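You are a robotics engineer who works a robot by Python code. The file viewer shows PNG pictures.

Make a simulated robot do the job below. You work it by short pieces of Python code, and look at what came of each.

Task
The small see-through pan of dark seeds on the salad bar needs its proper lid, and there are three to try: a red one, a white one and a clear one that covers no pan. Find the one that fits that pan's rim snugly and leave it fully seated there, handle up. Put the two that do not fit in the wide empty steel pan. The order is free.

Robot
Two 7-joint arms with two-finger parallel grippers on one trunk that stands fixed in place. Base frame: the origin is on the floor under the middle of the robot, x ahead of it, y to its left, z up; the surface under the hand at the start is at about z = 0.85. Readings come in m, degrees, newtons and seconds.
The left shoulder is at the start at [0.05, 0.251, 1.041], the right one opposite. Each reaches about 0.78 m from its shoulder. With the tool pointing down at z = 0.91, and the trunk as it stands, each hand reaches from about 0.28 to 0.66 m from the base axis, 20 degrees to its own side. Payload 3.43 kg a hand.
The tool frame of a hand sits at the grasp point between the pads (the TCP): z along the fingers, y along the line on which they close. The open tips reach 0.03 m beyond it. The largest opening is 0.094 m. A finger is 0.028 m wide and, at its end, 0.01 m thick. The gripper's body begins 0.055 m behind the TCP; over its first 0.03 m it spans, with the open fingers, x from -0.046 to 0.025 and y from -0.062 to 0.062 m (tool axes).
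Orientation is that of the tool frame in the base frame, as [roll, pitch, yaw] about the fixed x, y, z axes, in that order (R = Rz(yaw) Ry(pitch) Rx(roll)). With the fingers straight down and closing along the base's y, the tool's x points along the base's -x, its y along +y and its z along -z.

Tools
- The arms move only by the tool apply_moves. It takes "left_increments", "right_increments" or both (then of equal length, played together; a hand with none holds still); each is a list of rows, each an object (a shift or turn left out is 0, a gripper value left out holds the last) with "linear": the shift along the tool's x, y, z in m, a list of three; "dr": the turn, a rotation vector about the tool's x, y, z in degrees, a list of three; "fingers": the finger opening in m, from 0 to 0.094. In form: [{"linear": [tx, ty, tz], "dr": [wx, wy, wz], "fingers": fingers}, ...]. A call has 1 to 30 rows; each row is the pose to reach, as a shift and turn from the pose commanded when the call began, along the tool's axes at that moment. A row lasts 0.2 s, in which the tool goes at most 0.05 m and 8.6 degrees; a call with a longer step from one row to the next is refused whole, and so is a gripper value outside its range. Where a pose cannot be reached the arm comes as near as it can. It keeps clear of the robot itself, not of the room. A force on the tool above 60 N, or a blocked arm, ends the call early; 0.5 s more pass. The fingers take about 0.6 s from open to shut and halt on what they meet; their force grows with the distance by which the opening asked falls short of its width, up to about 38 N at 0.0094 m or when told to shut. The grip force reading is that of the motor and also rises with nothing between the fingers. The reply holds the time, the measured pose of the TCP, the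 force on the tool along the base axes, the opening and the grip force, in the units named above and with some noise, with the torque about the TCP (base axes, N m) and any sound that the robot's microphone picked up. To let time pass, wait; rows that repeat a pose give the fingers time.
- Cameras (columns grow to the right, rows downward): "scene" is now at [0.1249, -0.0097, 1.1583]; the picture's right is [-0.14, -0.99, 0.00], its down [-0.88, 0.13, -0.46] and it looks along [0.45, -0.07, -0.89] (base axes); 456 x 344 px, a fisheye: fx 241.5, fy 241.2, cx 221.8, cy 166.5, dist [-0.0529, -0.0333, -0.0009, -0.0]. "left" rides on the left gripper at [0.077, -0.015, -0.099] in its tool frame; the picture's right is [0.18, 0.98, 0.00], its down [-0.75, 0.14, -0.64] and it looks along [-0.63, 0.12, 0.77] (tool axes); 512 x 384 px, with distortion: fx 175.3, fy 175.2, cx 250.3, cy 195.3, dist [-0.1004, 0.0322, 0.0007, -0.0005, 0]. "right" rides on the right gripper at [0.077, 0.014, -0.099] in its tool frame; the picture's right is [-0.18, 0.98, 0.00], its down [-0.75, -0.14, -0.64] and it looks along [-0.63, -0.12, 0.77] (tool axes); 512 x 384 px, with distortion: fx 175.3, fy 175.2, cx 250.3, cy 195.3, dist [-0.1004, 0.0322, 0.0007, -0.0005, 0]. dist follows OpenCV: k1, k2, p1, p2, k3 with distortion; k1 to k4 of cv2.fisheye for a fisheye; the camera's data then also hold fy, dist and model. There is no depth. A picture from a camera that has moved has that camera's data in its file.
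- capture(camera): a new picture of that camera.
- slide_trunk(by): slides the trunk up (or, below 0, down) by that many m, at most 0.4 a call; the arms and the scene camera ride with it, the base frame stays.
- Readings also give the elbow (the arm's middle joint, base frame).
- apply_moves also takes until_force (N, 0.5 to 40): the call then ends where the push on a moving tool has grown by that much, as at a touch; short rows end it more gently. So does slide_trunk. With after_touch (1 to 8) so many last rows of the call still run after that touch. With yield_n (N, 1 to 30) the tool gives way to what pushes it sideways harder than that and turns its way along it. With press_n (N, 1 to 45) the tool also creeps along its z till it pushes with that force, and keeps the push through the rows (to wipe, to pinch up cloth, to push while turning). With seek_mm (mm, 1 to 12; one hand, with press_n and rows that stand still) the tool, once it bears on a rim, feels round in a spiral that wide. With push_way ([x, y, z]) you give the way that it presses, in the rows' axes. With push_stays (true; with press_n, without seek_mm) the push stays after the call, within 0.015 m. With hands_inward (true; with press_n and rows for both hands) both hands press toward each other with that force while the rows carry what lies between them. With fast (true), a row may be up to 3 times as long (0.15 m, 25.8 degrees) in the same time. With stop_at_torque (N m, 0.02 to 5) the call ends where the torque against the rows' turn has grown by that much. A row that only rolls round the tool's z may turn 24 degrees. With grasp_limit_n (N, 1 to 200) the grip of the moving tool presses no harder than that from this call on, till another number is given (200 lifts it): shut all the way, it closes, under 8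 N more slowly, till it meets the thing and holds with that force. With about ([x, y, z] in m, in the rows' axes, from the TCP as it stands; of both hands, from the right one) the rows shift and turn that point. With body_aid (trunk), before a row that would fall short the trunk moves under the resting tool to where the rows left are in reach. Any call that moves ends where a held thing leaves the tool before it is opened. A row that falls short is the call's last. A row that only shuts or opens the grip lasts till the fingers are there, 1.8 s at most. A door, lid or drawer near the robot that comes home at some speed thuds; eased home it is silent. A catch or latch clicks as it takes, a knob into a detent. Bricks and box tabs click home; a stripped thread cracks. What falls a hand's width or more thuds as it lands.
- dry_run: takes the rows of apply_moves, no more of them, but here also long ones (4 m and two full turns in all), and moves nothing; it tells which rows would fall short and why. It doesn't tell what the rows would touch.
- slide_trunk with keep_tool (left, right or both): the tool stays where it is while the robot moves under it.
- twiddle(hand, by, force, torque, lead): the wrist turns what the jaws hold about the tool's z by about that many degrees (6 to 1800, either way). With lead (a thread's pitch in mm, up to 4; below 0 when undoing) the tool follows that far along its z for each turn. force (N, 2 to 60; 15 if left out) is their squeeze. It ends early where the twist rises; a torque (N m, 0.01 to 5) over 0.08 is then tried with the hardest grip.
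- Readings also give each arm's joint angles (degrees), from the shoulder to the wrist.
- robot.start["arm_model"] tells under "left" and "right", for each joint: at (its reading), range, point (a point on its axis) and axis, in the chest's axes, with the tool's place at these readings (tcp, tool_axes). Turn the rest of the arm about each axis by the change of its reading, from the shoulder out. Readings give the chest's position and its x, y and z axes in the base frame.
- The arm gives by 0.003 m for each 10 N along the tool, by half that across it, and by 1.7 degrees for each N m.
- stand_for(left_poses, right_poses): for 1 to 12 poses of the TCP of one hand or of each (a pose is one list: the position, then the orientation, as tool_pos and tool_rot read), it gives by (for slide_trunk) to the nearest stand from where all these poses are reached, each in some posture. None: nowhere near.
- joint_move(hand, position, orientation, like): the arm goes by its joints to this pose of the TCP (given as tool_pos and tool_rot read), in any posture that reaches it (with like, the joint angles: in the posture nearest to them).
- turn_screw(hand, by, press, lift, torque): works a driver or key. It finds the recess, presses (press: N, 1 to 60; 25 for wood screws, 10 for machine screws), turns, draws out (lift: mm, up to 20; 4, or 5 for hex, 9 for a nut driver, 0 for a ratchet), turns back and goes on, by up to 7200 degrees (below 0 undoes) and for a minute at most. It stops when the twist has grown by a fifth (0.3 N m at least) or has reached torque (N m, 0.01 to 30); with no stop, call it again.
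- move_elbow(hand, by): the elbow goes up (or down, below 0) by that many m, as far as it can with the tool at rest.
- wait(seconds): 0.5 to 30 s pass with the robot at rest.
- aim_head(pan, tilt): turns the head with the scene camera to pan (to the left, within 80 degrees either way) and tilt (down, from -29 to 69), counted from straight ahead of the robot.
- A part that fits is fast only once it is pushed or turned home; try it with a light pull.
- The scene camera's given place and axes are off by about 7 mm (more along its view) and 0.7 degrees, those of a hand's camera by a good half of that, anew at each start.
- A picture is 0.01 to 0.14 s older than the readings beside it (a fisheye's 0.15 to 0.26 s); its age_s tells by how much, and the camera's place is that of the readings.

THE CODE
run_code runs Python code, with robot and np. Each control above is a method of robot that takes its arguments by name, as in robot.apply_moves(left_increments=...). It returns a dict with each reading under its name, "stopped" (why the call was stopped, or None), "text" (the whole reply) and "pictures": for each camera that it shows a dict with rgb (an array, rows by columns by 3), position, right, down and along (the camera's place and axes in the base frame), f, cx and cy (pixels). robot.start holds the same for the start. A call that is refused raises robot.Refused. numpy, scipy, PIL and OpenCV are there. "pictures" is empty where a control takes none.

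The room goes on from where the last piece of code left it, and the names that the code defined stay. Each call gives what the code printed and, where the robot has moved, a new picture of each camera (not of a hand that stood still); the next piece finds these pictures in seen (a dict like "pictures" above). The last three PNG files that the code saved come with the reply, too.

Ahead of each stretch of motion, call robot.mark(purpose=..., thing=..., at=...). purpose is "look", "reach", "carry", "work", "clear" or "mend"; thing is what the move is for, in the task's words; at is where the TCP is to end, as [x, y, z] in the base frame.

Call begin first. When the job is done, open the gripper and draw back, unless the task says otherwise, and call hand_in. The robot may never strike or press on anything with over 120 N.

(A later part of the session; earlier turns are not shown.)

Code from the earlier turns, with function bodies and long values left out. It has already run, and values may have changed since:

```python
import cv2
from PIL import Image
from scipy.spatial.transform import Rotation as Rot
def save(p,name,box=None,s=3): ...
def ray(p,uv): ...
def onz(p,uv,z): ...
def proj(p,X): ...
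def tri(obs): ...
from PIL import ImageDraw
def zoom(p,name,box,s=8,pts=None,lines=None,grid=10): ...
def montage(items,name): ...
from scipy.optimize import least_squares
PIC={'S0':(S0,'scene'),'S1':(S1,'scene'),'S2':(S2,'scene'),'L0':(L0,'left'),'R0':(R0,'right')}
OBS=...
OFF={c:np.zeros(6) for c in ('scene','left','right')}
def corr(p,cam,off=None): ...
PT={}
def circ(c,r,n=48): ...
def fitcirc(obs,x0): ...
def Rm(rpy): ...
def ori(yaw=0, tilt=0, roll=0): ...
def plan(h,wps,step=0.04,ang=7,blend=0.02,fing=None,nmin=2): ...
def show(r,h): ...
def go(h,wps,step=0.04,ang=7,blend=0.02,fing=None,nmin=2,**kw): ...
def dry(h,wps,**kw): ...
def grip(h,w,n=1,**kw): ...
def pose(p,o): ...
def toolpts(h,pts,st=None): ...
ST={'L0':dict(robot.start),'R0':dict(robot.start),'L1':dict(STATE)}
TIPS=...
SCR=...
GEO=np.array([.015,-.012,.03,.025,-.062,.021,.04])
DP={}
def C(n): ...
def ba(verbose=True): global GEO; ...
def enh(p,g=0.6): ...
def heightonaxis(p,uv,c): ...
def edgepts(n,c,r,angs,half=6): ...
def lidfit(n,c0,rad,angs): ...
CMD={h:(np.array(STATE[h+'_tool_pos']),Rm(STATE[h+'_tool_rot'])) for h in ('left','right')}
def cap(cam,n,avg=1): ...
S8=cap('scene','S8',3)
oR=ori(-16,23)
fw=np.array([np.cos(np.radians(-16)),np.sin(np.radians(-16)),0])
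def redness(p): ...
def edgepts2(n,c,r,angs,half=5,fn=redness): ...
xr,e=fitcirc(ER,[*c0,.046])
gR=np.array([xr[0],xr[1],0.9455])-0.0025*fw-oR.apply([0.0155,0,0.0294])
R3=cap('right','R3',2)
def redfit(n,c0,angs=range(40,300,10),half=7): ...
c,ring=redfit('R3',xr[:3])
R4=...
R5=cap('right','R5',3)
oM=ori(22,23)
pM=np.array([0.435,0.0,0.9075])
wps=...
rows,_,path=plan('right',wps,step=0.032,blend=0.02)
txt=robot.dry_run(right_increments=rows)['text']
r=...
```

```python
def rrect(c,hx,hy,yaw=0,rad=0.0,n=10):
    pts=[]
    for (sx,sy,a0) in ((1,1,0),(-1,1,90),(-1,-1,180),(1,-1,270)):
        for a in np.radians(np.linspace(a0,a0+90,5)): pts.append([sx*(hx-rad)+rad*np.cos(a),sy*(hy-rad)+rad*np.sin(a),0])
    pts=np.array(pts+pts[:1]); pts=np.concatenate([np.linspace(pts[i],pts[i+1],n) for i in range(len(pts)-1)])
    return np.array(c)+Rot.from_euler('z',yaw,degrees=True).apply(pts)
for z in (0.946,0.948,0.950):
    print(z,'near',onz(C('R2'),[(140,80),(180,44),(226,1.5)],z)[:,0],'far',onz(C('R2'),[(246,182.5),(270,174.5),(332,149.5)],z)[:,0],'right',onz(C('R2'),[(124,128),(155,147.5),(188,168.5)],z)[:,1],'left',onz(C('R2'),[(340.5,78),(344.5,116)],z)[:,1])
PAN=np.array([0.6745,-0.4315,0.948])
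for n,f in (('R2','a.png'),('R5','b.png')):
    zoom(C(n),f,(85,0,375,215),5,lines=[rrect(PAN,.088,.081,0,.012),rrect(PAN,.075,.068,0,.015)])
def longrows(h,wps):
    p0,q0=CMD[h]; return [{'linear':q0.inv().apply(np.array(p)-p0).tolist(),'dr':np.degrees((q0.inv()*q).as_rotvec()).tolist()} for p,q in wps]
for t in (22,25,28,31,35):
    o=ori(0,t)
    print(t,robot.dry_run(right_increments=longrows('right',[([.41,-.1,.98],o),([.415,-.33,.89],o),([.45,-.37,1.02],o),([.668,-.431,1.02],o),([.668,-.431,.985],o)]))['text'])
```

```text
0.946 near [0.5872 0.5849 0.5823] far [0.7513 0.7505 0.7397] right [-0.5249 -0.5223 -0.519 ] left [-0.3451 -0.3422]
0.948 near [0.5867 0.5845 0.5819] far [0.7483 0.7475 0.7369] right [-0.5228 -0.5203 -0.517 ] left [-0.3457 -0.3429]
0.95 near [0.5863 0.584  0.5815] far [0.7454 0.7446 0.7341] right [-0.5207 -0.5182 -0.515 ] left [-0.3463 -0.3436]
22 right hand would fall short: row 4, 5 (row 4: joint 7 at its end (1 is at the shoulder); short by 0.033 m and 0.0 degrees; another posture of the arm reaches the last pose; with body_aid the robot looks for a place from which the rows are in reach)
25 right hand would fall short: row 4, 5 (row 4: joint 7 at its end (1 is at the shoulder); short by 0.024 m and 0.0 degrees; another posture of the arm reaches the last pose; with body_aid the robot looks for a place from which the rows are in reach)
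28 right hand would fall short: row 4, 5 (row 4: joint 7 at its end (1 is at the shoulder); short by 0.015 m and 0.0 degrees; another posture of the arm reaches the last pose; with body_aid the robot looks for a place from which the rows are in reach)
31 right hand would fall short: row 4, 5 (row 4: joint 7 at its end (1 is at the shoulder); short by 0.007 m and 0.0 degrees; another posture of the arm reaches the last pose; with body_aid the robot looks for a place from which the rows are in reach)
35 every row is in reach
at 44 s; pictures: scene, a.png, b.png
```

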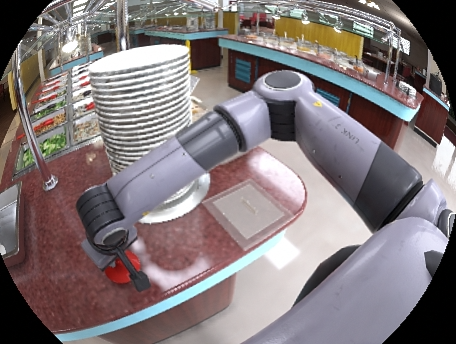

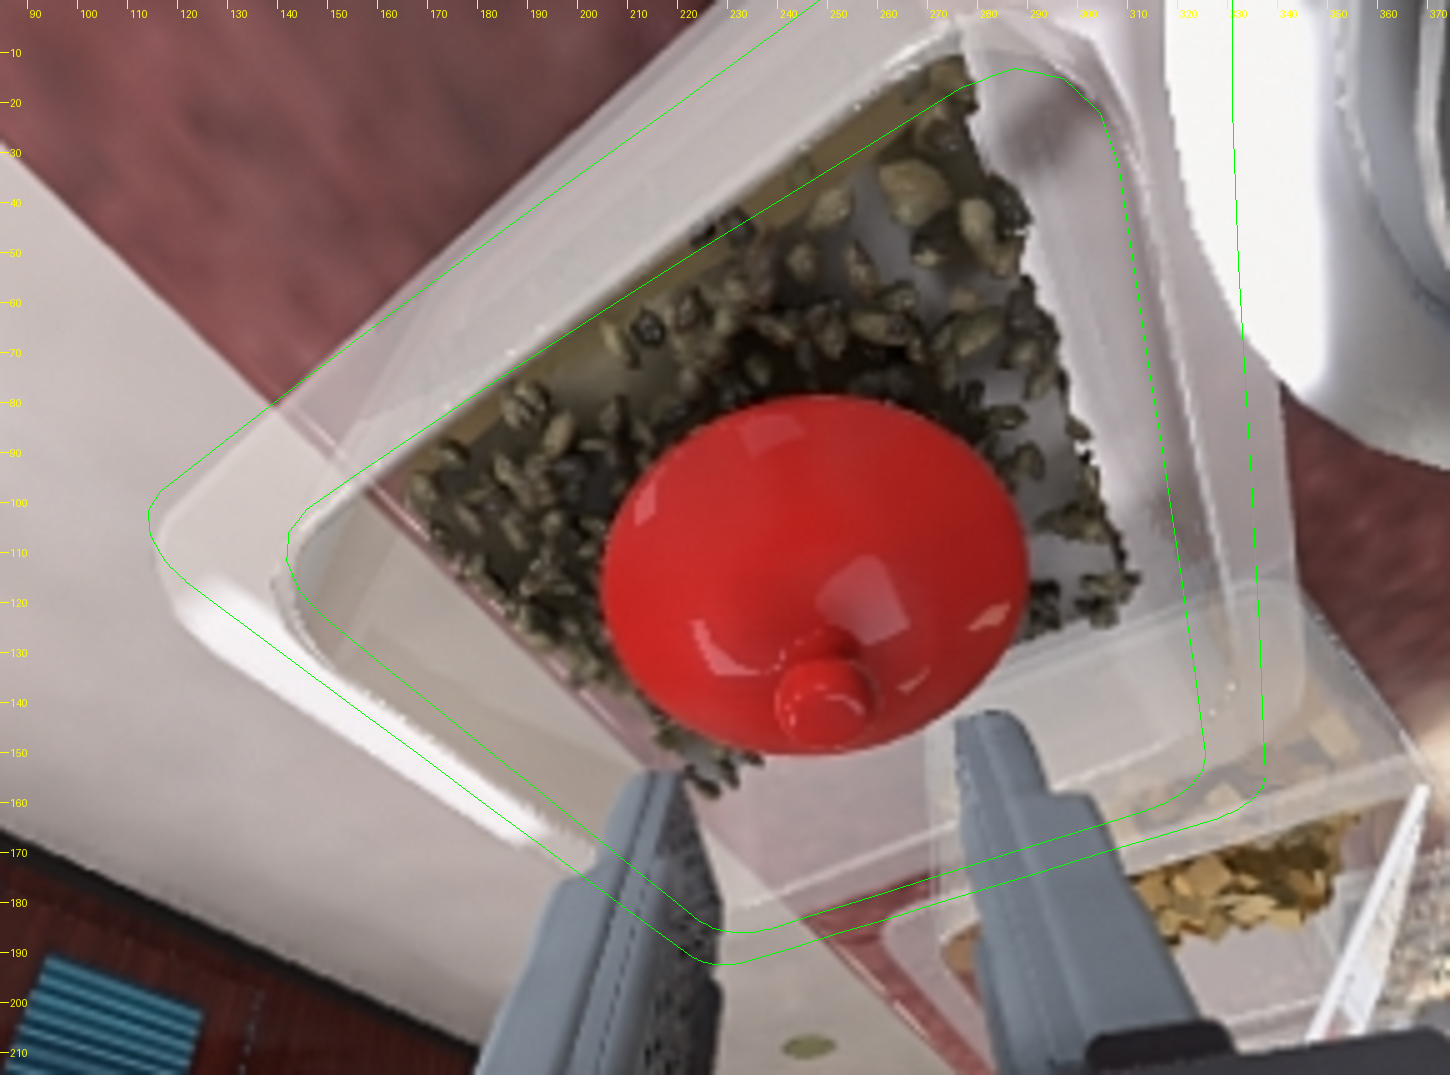

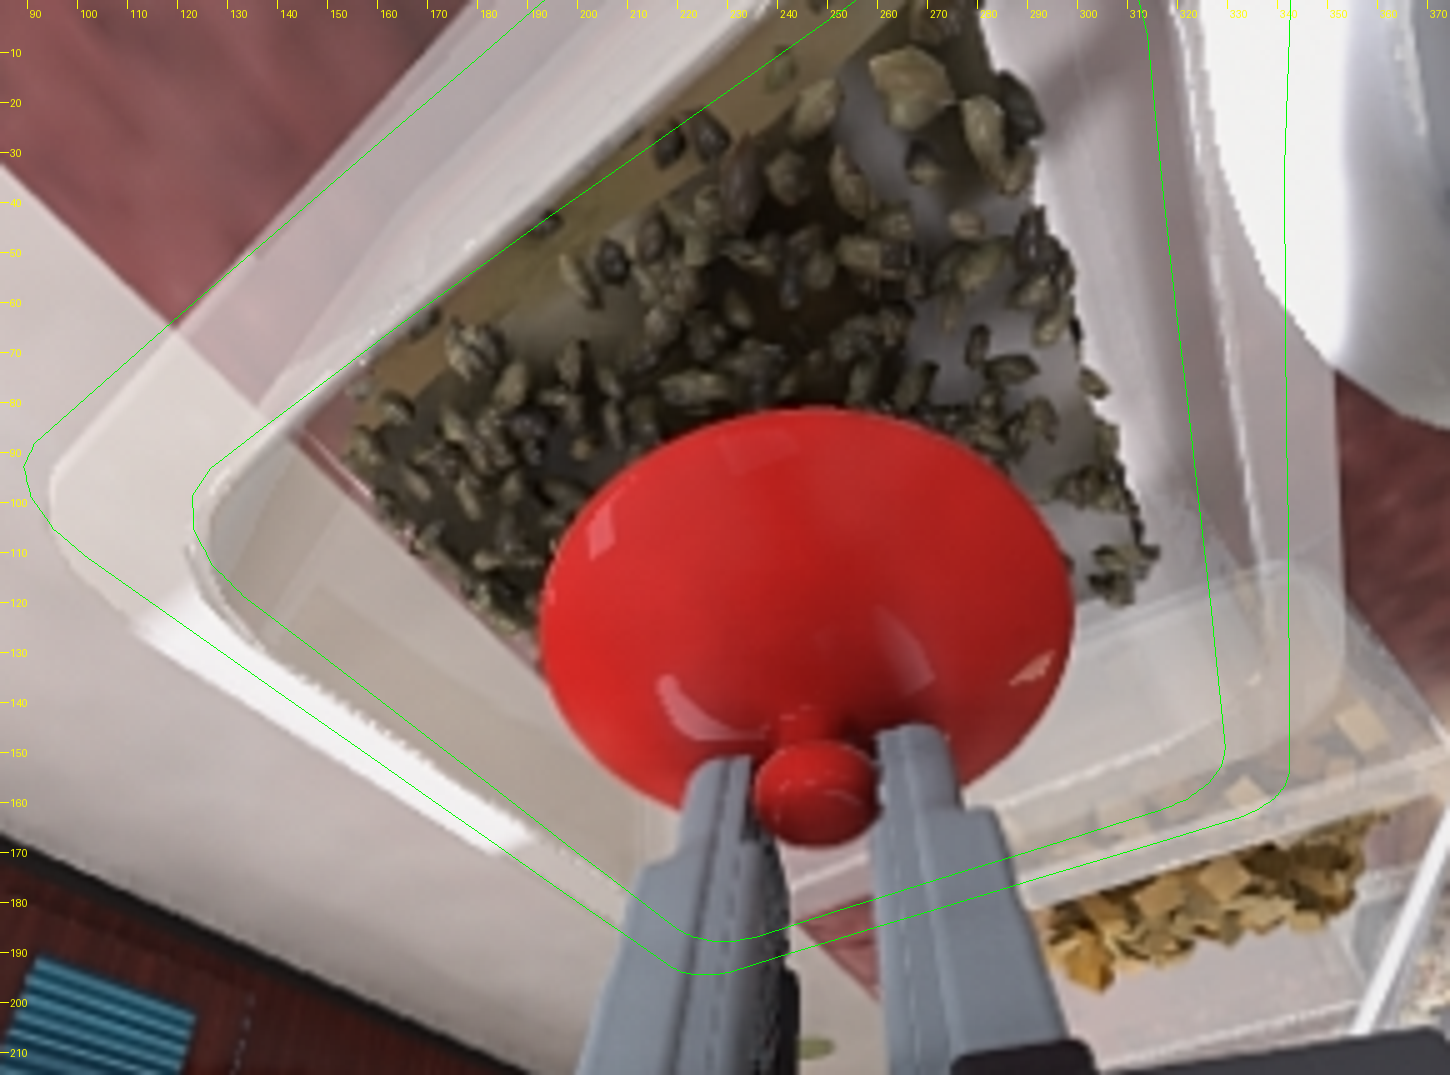

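```python
def topview(n,c,z,half=0.12,res=0.0004):
    p=C(n); N=int(2*half/res); s=(np.arange(N)-N/2+.5)*res
    X,Y=np.meshgrid(c[0]-s,c[1]-s,indexing='ij'); uv=proj(p,np.stack([X,Y,0*X+z],-1).reshape(-1,3)).reshape(N,N,2).astype(np.float32)
    return cv2.remap(np.asarray(p['rgb']).astype(np.uint8),uv[...,0],uv[...,1],cv2.INTER_CUBIC)
def tops(ns,c,z,name,lines=(),half=0.12,res=0.0004):
    ims=[]
    for n in ns:
        im=Image.fromarray(topview(n,c,z,half,res)); d=ImageDraw.Draw(im); N=im.width
        for L in lines:
            for q in L[::2]:
                x,y=(c[1]-q[1])/res+N/2,(c[0]-q[0])/res+N/2; d.ellipse([x-1,y-1,x+1,y+1],fill='lime')
        ims.append(np.array(im))
    Image.fromarray(np.hstack(ims)).save(name)
EP={'R2':{'N':[(140,80),(157,65),(226,0.5)],'F':[(246,182.5),(270,174.5),(332,149.5)],'R':[(124,127),(155,147.5),(188,168.5)],'L':[(340.5,78),(344,115)]},
    'R5':{'N':[(120,65),(135,49),(176,1)],'F':[(243,184),(260,178),(335,148.5)],'R':[(112,126),(150,150),(182,170)],'L':[(351.5,75),(353.3,118)]}}
def panres(x,EP=EP):
    out=[]
    for n,E_ in EP.items():
        for side,uv in E_.items():
            q=Rot.from_euler('z',-x[3],degrees=True).apply(onz(C(n),uv,x[2])-x[:3])
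            out.append({'N':q[:,0]+.081,'F':q[:,0]-.081,'R':q[:,1]+.088,'L':q[:,1]-.088}[side])
    return np.concatenate(out)
s=least_squares(panres,[.665,-.432,.948,3],x_scale=[.001,.001,.001,1]); print(s.x,np.round(s.fun*1000,1))
PAN=s.x[:3].copy(); PYAW=s.x[3]
tops(['R2','R1','S8'],PAN,PAN[2],'a.png',[rrect(PAN,.081,.088,PYAW,.012)],res=0.0005)
HC=np.array([0.4208,-0.3304,0.853])
for t in (20,23,26,30):
    o1=ori(-90,-t); o2=ori(-135,-t); o3=ori(PYAW-180,-t)
    print(t,robot.dry_run(right_increments=longrows('right',[([.40,-.05,.98],ori(10,15)),([.41,-.25,.98],ori(-45,0)),([.42,-.35,.93],o1),([.42,-.333,.89],o1),([.42,-.36,1.0],o1),([.5,-.42,1.02],o2),([.662,-.432,1.02],o3),([.662,-.432,.985],o3)]))['text'])
save(S8,'b.png')
```

```text
[ 0.6659 -0.4316  0.9459  4.7538] [-1.  -0.4 -0.   0.7  3.  -1.1  0.9 -0.3 -0.8 -0.8 -1.7 -0.6 -0.3 -0.4
  0.6  1.4 -1.9  2.1  0.9 -0.2  0.3 -0.3]
20 right hand would fall short: row 7 (row 7: joint 7 at its end (1 is at the shoulder); short by 0.093 m and 183.0 degrees; another posture of the arm reaches the last pose; with body_aid the robot looks for a place from which the rows are in reach)
23 right hand would fall short: row 7 (row 7: joint 7 at its end (1 is at the shoulder); short by 0.093 m and 184.0 degrees; another posture of the arm reaches the last pose; with body_aid the robot looks for a place from which the rows are in reach)
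26 right hand would fall short: row 7 (row 7: joint 7 at its end (1 is at the shoulder); short by 0.093 m and 185.0 degrees; another posture of the arm reaches the last pose; with body_aid the robot looks for a place from which the rows are in reach)
30 right hand would fall short: row 7 (row 7: joint 7 at its end (1 is at the shoulder); short by 0.094 m and 187.0 degrees; another posture of the arm reaches the last pose; with body_aid the robot looks for a place from which the rows are in reach)
at 44 s; pictures: scene, a.png, b.png
```

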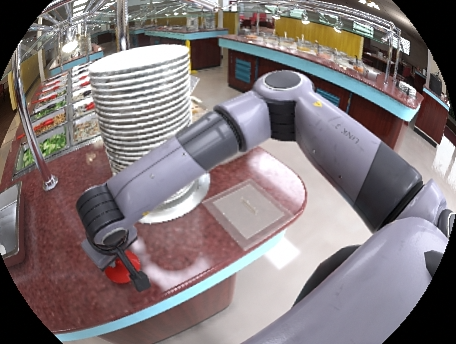

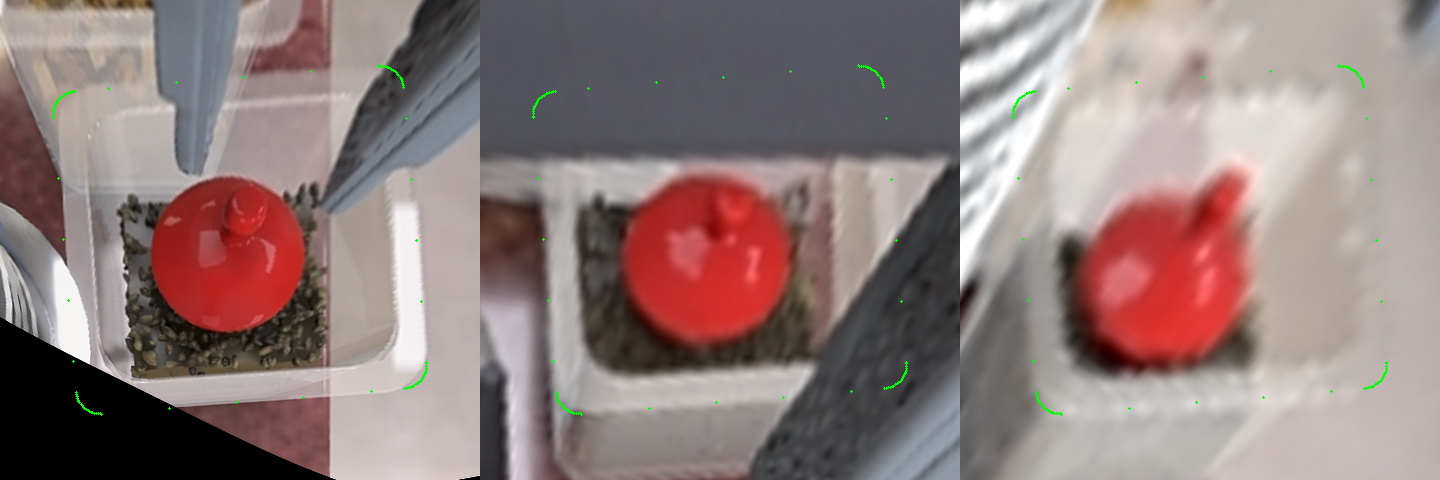

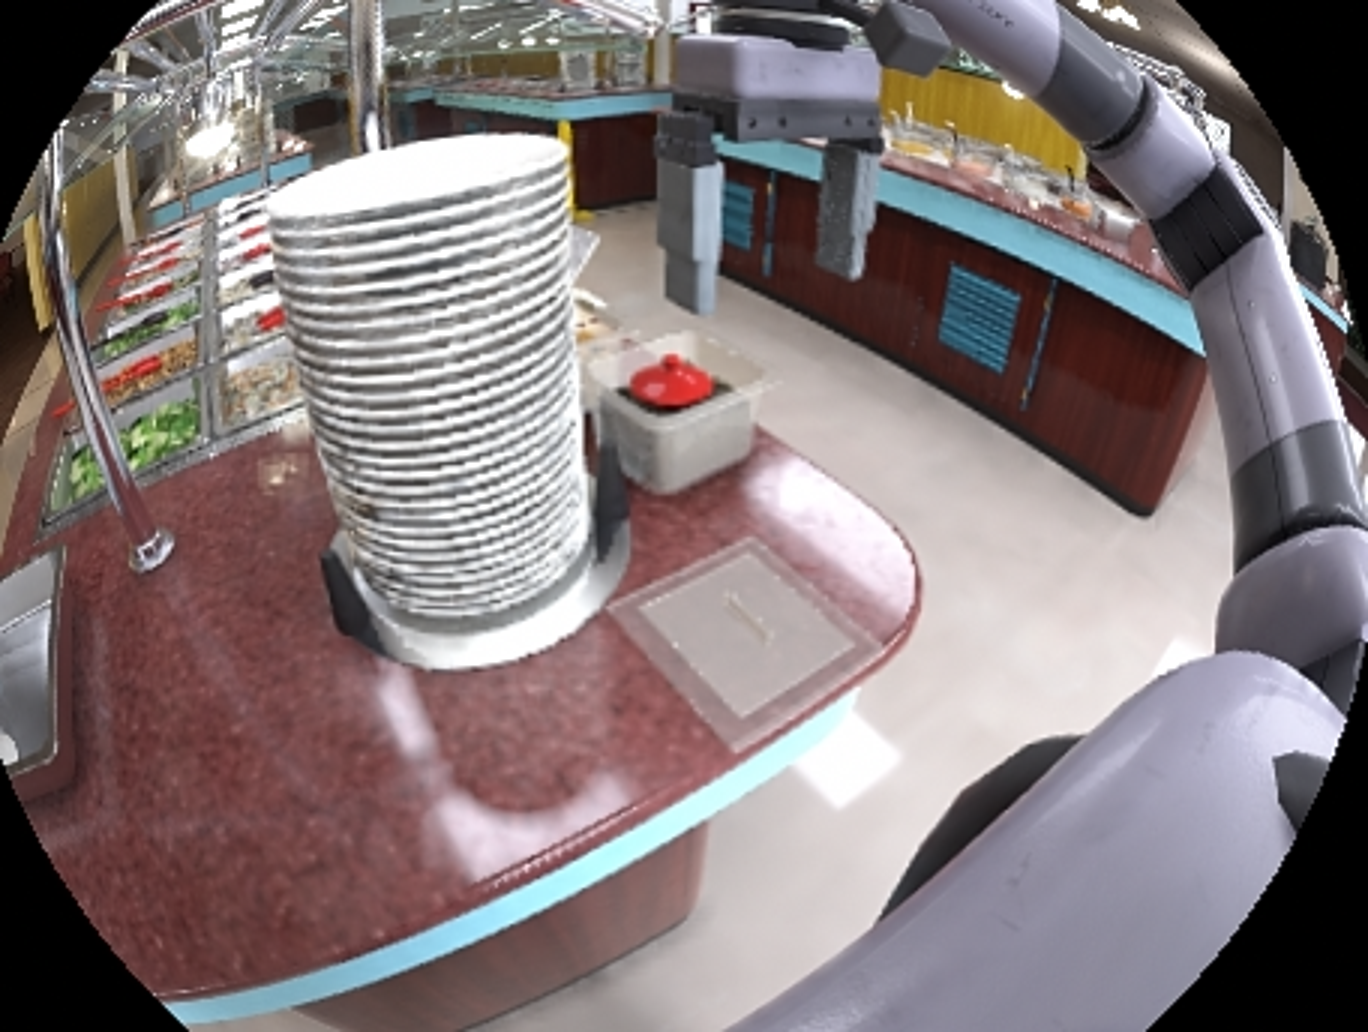

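```python
TC=25; o1=ori(-90,-TC)
# lowest pad corner (tool x=-0.012) 3 mm over the lid's top, 6 mm beside the handle
gC=HC+[0,-0.006,0.004]-o1.apply([-0.012,0,0.0294]); print(gC)
robot.mark(purpose='clear',thing='the red lid',at=(CMD['right'][0]+[-0.022,-0.012,0.05]).tolist())
r=grip('right',0.042)
R6=cap('right','R6',2); cM,_=redfit('R6',[0.435,0.001,0.8558],range(70,330,10))
robot.mark(purpose='reach',thing='the clear lid',at=gC.tolist())
p=CMD['right'][0]
r=go('right',[(p+[-0.022,-0.012,0.05],oM),([0.39,-0.18,0.965],ori(-35,0)),(gC-0.045*o1.apply([0,0,1]),o1)],fing=(0.084,0.25),ang=8)
R7=cap('right','R7',3); S10=cap('scene','S10',3)
zoom(C('R7'),'a.png',(110,30,390,250),5,pts=[PT[n] for n in PT if n[0] in 'cih'])
for t in (22,25,28):
    a=ori(-90,-t); b=ori(-135,-t); c_=ori(PYAW-180,-t)
    print(t,robot.dry_run(right_increments=longrows('right',[([.42,-.333,.89],a),([.42,-.36,1.0],a),([.5,-.42,1.02],b),([.662,-.432,1.02],c_),([.662,-.432,.985],c_)]))['text'])
```

```text
[ 0.4208 -0.3379  0.8887]
t 44.7 stopped None {'tool_pos': [0.436, -0.0005, 0.9066], 'tool_rot': [180.0, 23.2, -157.9], 'force': [0.8, 0.6, 0.2], 'mean force': [0.03, 0.11, -0.19], 'moment': [-0.01, -0.01, -0.02], 'grip_width': 0.0426, 'grasp_force': 0.1, 'joint angles': [95.3, 14.0, -107.3, 104.1, -112.2, 65.7, -104.6], 'elbow': [0.3469, -0.3048, 1.1655]}
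  > right joints allow a turn about the tool's z of: [320.0, -70.0]
R6 [ 0.4345 -0.0014  0.8552] 0.0001620861772086285 ring in tool [ 0.0119 -0.0003  0.0235]
t 49.0 stopped None {'tool_pos': [0.4211, -0.3571, 0.9307], 'tool_rot': [-179.6, -25.0, 89.8], 'force': [-0.3, -0.8, -0.2], 'moment': [-0.01, 0.02, 0.0], 'grip_width': 0.0838, 'grasp_force': 0.0, 'joint angles': [91.4, 74.0, -99.4, 97.2, -66.7, 73.3, -71.9], 'elbow': [0.15, -0.5338, 1.1435]}
  > right joints allow a turn about the tool's z of: [250.0, -100.0]
22 every row is in reach
25 every row is in reach
28 every row is in reach
at 49 s; pictures: scene, right, a.png
```

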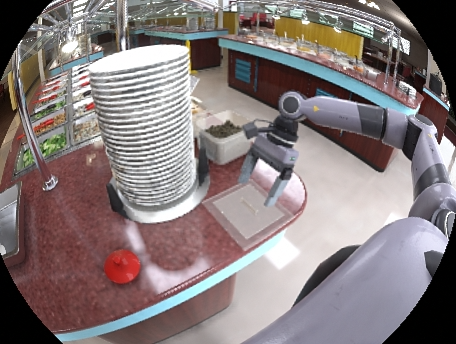

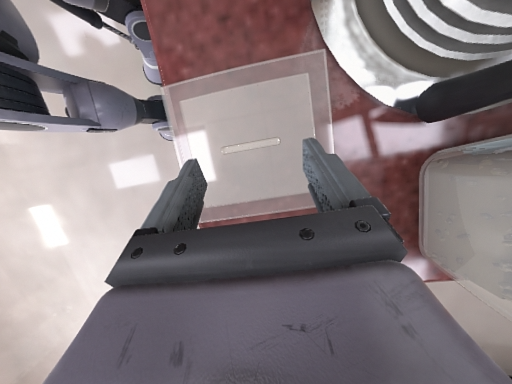

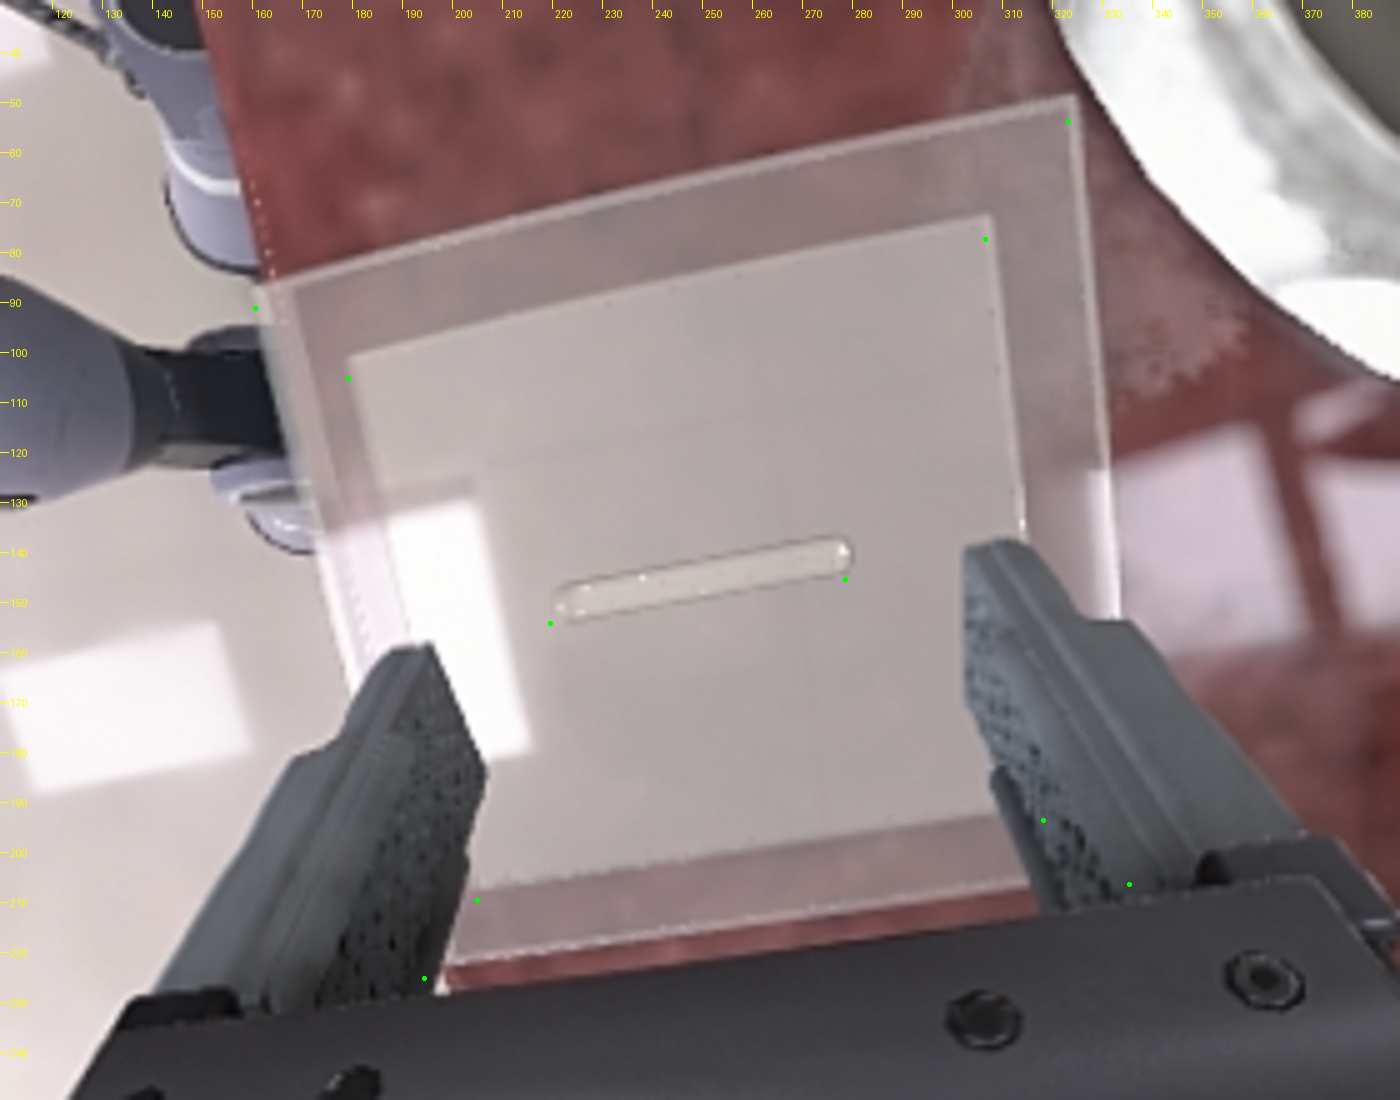

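```python
for n,uv in {'cFL':(325,48.3),'cNL':(159.7,86.5),'iFL':(308,72),'iNL':(179.3,100.8),'hN':(220.3,150.7),'hF':(280,140.2)}.items(): OBS[n]['R7']=uv
TIPS['R7']={(1,-1):(196,158),(-1,-1):(207,184),(1,1):(302.3,138.7),(-1,1):(302.5,168)}
TIPS['R2']={(1,-1):(219.8,153.5),(-1,-1):(229,180.5),(1,1):(275.3,143)}
import inspect
SP=np.array([.0013,.0013,.0013,.1,.1,.1])
def ba(verbose=True):
    global GEO
    names=list(OBS); cams=list(OFF); pics=sorted({k for n in names for k in OBS[n]})
    X0=[PT[n] if n in PT else tri([(C(k),uv) for k,uv in OBS[n].items()])[0] for n in names]
    sig={'scene':np.array([.004,.004,.007,.6,.6,.6]),'left':np.array([.0025,.0025,.004,.35,.35,.35]),'right':np.array([.0025,.0025,.004,.35,.35,.35])}
    a=25+6*len(pics)
    def res(x):
        off={c:x[6*i:6*i+6] for i,c in enumerate(cams)}; g=x[18:25]
        dp={k:x[25+6*i:31+6*i] for i,k in enumerate(pics)}
        pc={k:corr(PIC[k][0],'c',{'c':off[PIC[k][1]]+dp[k]}) for k in pics}
        out=[off[c]/sig[c] for c in cams]+[dp[k]/SP for k in pics]+[(g[:4]-[.014,-.014,.03,.025])/[.002,.002,.001,.001]]
        X={n:x[a+3*j:a+3+3*j] for j,n in enumerate(names)}
        for k in pics:
            ns=[n for n in names if k in OBS[n]]
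            out.append(((proj(pc[k],[X[n] for n in ns])-[OBS[n][k] for n in ns])/0.5).ravel())
        for k,T in TIPS.items():
            h=PIC[k][1]; w=ST[k][h+'_grip_width']/2; k0={'left':'L0','right':'R0'}[h]; q=corr(PIC[k0][0],h,off)
            out.append(((proj(q,toolpts(h,[[g[0] if s[0]>0 else g[1],s[1]*w,g[2]] for s in T],ST[k0]))-list(T.values()))/0.8).ravel())
            if k in SCR: out.append(((proj(q,toolpts(h,[[g[3],y,g[4]] for y in (-g[6],-g[5],g[5],g[6])],ST[k0]))-SCR[k])/0.6).ravel())
        return np.concatenate(out)
    s=least_squares(res,np.concatenate([OFF[c] for c in cams]+[GEO]+[DP.get(k,np.zeros(6)) for k in pics]+X0),loss='soft_l1',f_scale=2,x_scale='jac',max_nfev=25)
    for i,c in enumerate(cams): OFF[c]=s.x[6*i:6*i+6]; print(c,OFF[c])
    GEO=s.x[18:25]; print('geo',GEO,'cost',s.cost)
    for i,k in enumerate(pics): DP[k]=s.x[25+6*i:31+6*i]
    print({k:DP[k] for k in pics})
    for j,n in enumerate(names): PT[n]=s.x[a+3*j:a+3+3*j]; print(n,PT[n])
ba()
C7=corr(R7,'right')
print('as seen by R7 alone',onz(C7,[(220.3,150.7),(280,140.2)],PT['hN'][2]),onz(C7,[(325,48.3),(159.7,86.5),(200,222.5),(315,207)],0.849))
```

```text
scene [-0.0042 -0.0012  0.005  -0.4358 -0.7638 -0.8788]
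left [ 0.0006  0.0011 -0.0033 -0.0026 -0.1775  0.1057]
right [-0.0011  0.0014  0.0056 -0.1008  0.3926  0.3065]
geo [ 0.0142 -0.0127  0.0294  0.0245 -0.0622  0.0214  0.0389] cost 50.01208319269338
{'L0': array([-0.0003, -0.0004, -0.0003,  0.0173,  0.0069, -0.0111]), 'L1': array([-0.0004, -0.0012, -0.0005, -0.0215, -0.0204,  0.0015]), 'R0': array([ 0.0008,  0.0006, -0.0003,  0.0463,  0.0039,  0.048 ]), 'R1': array([ 0.0008,  0.0005, -0.0007, -0.01  ,  0.0484, -0.034 ]), 'R7': array([-0.0002,  0.0017,  0.0011, -0.0352, -0.0007,  0.0079]), 'S0': array([-0.0003, -0.0009, -0.0005,  0.1002, -0.0407, -0.0029]), 'S1': array([-0.0009,  0.001 ,  0.0005, -0.0539, -0.0152,  0.0376]), 'S2': array([ 0.0009, -0.0009,  0.    ,  0.0023,  0.0445, -0.0543]), 'S8': array([-0.0001,  0.0007,  0.0001, -0.053 , -0.0063, -0.0013])}
wknob [ 0.373  -0.0498  0.885 ]
rknob [ 0.671  -0.4298  0.9581]
cFL [ 0.5092 -0.2489  0.8493]
cNL [ 0.3342 -0.2483  0.848 ]
cFR [ 0.5094 -0.4099  0.8504]
cNR [ 0.3347 -0.4093  0.8502]
iFL [ 0.4892 -0.2688  0.8537]
iNL [ 0.3544 -0.2693  0.8532]
stNL [0.5465 0.5291 0.9115]
stFR [0.86   0.2752 0.9121]
iFR [ 0.4894 -0.3899  0.8539]
iNR [ 0.3552 -0.3899  0.8532]
hN [ 0.3921 -0.329   0.8719]
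hF [ 0.4508 -0.3297  0.8717]
as seen by R7 alone [[ 0.3924 -0.3272  0.8719]
 [ 0.4516 -0.3275  0.8719]] [[ 0.51   -0.2465  0.849 ]
 [ 0.3348 -0.2465  0.849 ]
 [ 0.3416 -0.4086  0.849 ]
 [ 0.4844 -0.409   0.849 ]]
at 49 s; pictures: none, as the robot has not moved
```

```python
HC=np.array([0.4218,-0.3282,0.8535])
gC=HC+[0,-0.005,0.004]-o1.apply([-0.0127,0,0.0294]); print(gC)
robot.mark(purpose='reach',thing='the clear lid',at=gC.tolist())
r=go('right',[(gC,o1)],step=0.02,until_force=4)
r=grip('right',0.0)
R8=cap('right','R8',2)
if 0.05<r['right_grip_width']<0.065:
    robot.mark(purpose='carry',thing='the clear lid',at=(gC+[-0.003,-0.006,0.03]).tolist())
    r=go('right',[(gC+[-0.003,-0.006,0.03],o1)],step=0.012)
R9=cap('right','R9',3); S11=cap('scene','S11',3)
montage([(R8,(130,20,370,240),3),(R9,(130,20,370,240),3)],'a.png')
zoom(S11,'b.png',(185,95,315,260),6)
```

```text
[ 0.4218 -0.3341  0.8895]
t 51.6 stopped stopped in row 5 (right hand): the force on the tool changed by as much as was asked; the commanded pose now lies on the row's line, as far along as the tool got {'tool_pos': [0.423, -0.3368, 0.8916], 'tool_rot': [-179.8, -24.7, 90.0], 'force': [-0.4, 1.2, 0.1], 'moment': [0.0, -0.02, 0.02], 'grip_width': 0.0838, 'grasp_force': 0.2, 'joint angles': [89.0, 71.0, -103.7, 97.9, -68.1, 65.8, -70.9], 'elbow': [0.1659, -0.5257, 1.1368]}
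  > right joints allow a turn about the tool's z of: [250.0, -100.0]
  > stopped in row 5 (right hand): the force on the tool changed by as much as was asked; the commanded pose now lies on the row's line, as far along as the tool got
t 52.7 stopped None {'tool_pos': [0.4213, -0.3368, 0.8914], 'tool_rot': [180.0, -25.0, 89.9], 'force': [0.1, 0.2, 2.8], 'mean force': [0.36, -0.09, 1.74], 'moment': [-0.06, -0.02, 0.03], 'grip_width': 0.0592, 'grasp_force': 37.4, 'joint angles': [88.9, 71.1, -103.6, 97.9, -68.1, 65.7, -71.1], 'elbow': [0.1659, -0.5257, 1.1368]}
  > right joints allow a turn about the tool's z of: [250.0, -100.0]
t 54.2 stopped None {'tool_pos': [0.4163, -0.3391, 0.9203], 'tool_rot': [180.0, -25.0, 89.9], 'force': [-0.1, -0.2, -0.9], 'moment': [-0.04, 0.02, -0.04], 'grip_width': 0.0592, 'grasp_force': 37.7, 'joint angles': [91.7, 73.3, -101.5, 100.3, -67.8, 69.9, -69.1], 'elbow': [0.1518, -0.5324, 1.143]}
  > right joints allow a turn about the tool's z of: [240.0, -100.0]
at 54 s; pictures: scene, right, a.png, b.png
```

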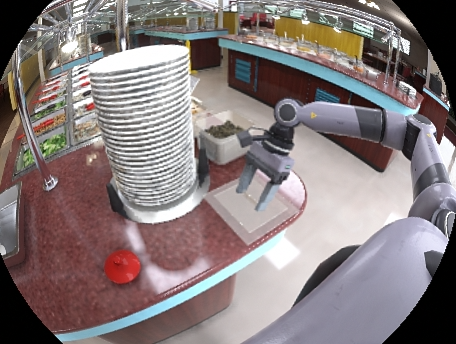

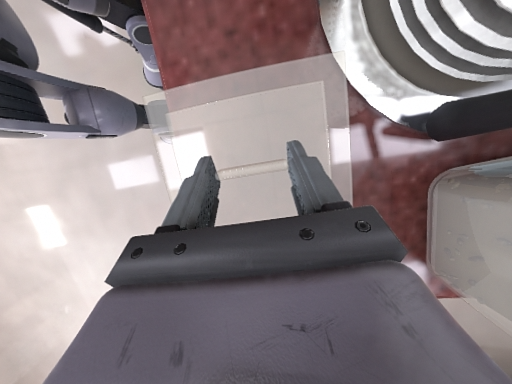

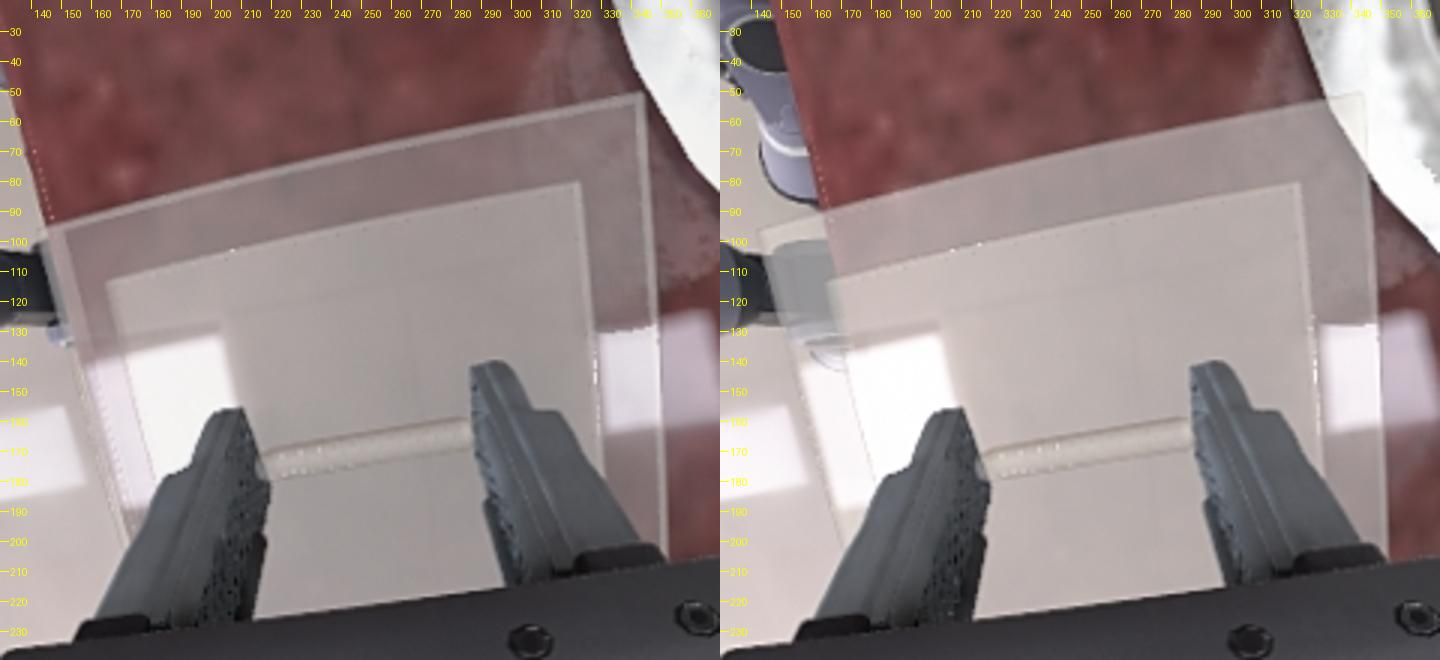

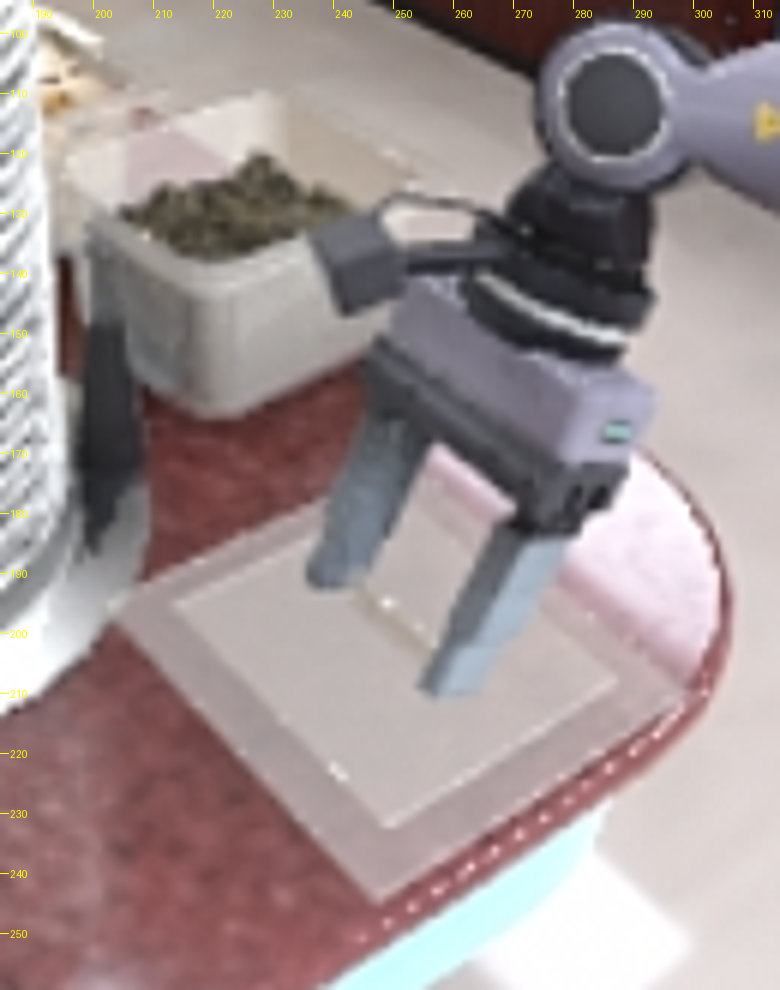

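```python
C8=corr(R8,'right')
q=onz(C8,[(344,50),(132.5,96.5)],0.849); qi=onz(C8,[(323,80.3),(165,114)],0.8535); print(q,qi)
lc=np.r_[(q.mean(0)[:2]-[0,.081]+qi.mean(0)[:2]-[0,.061])/2,0.849]
LT=Rm(ST['R8']['right_tool_rot']).inv().apply(lc-ST['R8']['right_tool_pos']); print(lc,LT)
s=least_squares(panres,[.665,-.432,.948,3],x_scale=[.001,.001,.001,1]); print(s.x)
PAN=s.x[:3].copy(); PYAW=4.0
print('post top',tri([(C('S8'),(200.5,130.5)),(C('R1'),(257.3,192.5)),(C('S0'),(325.5,8))]))
o3=ori(PYAW-180,-TC)
pC=np.array([PAN[0],PAN[1],0.949])-o3.apply(LT); print(pC)
wps=[([0.425,-0.395,1.0],ori(-112,-TC)),([0.49,-0.44,1.035],ori(-155,-TC)),([0.56,-0.442,1.035],o3),(pC+[-0.01,0,0.032],o3),(pC+[0,0,0.016],o3)]
rows,_,path=plan('right',wps,step=0.032,ang=6.5); txt=robot.dry_run(right_increments=rows)['text']; print(len(rows),txt)
p0,q0=CMD['right']; out=rrect([0,0,0],.088,.081)
dm=[]
for row in rows:
    qq=q0*Rot.from_rotvec(np.radians(row['dr'])); P_=p0+q0.apply(row['linear'])+qq.apply(LT+o1.inv().apply(out))
    dm.append((round(float(np.linalg.norm(P_[:,:2]-[.644,-.184],axis=1).min()),3),round(float(P_[:,0].max()),3),round(float(P_[:,2].min()),3)))
print(dm)
assert 'every row' in txt and min(d[0] for d in dm)>0.15
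robot.mark(purpose='carry',thing='the clear lid',at=pC.tolist())
r=go('right',wps,step=0.032,ang=6.5)
R10=cap('right','R10',4); S12=cap('scene','S12',4)
zoom(C('R10'),'a.png',(115,25,375,240),5)
zoom(C('S12'),'b.png',(180,85,275,170),10)
```

```text
[[ 0.5104 -0.2453  0.849 ]
 [ 0.3257 -0.2442  0.849 ]] [[ 0.4903 -0.2661  0.8535]
 [ 0.3549 -0.2669  0.8535]]
[ 0.4203 -0.3266  0.849 ] [-0.0087 -0.001   0.0427]
[ 0.6672 -0.4319  0.9458  4.7667]
post top (array([ 0.5986, -0.3103,  0.9714]), [array([0.8, 6.8]), array([2.6, 4.9]), array([ 3.6, -1.5])])
[ 0.6571 -0.4336  0.9914]
19 every row is in reach
[(0.153, 0.51, 0.885), (0.156, 0.517, 0.9), (0.166, 0.527, 0.923), (0.18, 0.537, 0.945), (0.194, 0.548, 0.959), (0.205, 0.562, 0.965), (0.208, 0.574, 0.971), (0.206, 0.585, 0.976), (0.197, 0.594, 0.981), (0.185, 0.602, 0.986), (0.175, 0.61, 0.991), (0.164, 0.622, 0.992), (0.157, 0.636, 0.993), (0.158, 0.651, 0.992), (0.161, 0.672, 0.99), (0.161, 0.701, 0.987), (0.161, 0.73, 0.98), (0.161, 0.747, 0.971), (0.161, 0.754, 0.965)]
t 58.4 stopped None {'tool_pos': [0.655, -0.4341, 1.0077], 'tool_rot': [-179.8, -25.2, 3.6], 'force': [0.0, 0.0, -0.4], 'moment': [0.01, 0.01, -0.01], 'grip_width': 0.0592, 'grasp_force': 37.6, 'joint angles': [95.7, 41.3, -94.8, 44.1, -85.7, 67.1, -1.0], 'elbow': [0.2846, -0.4315, 1.167]}
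  > right joints allow a turn about the tool's z of: [170.0, -170.0]
at 58 s; pictures: scene, right, a.png, b.png
```

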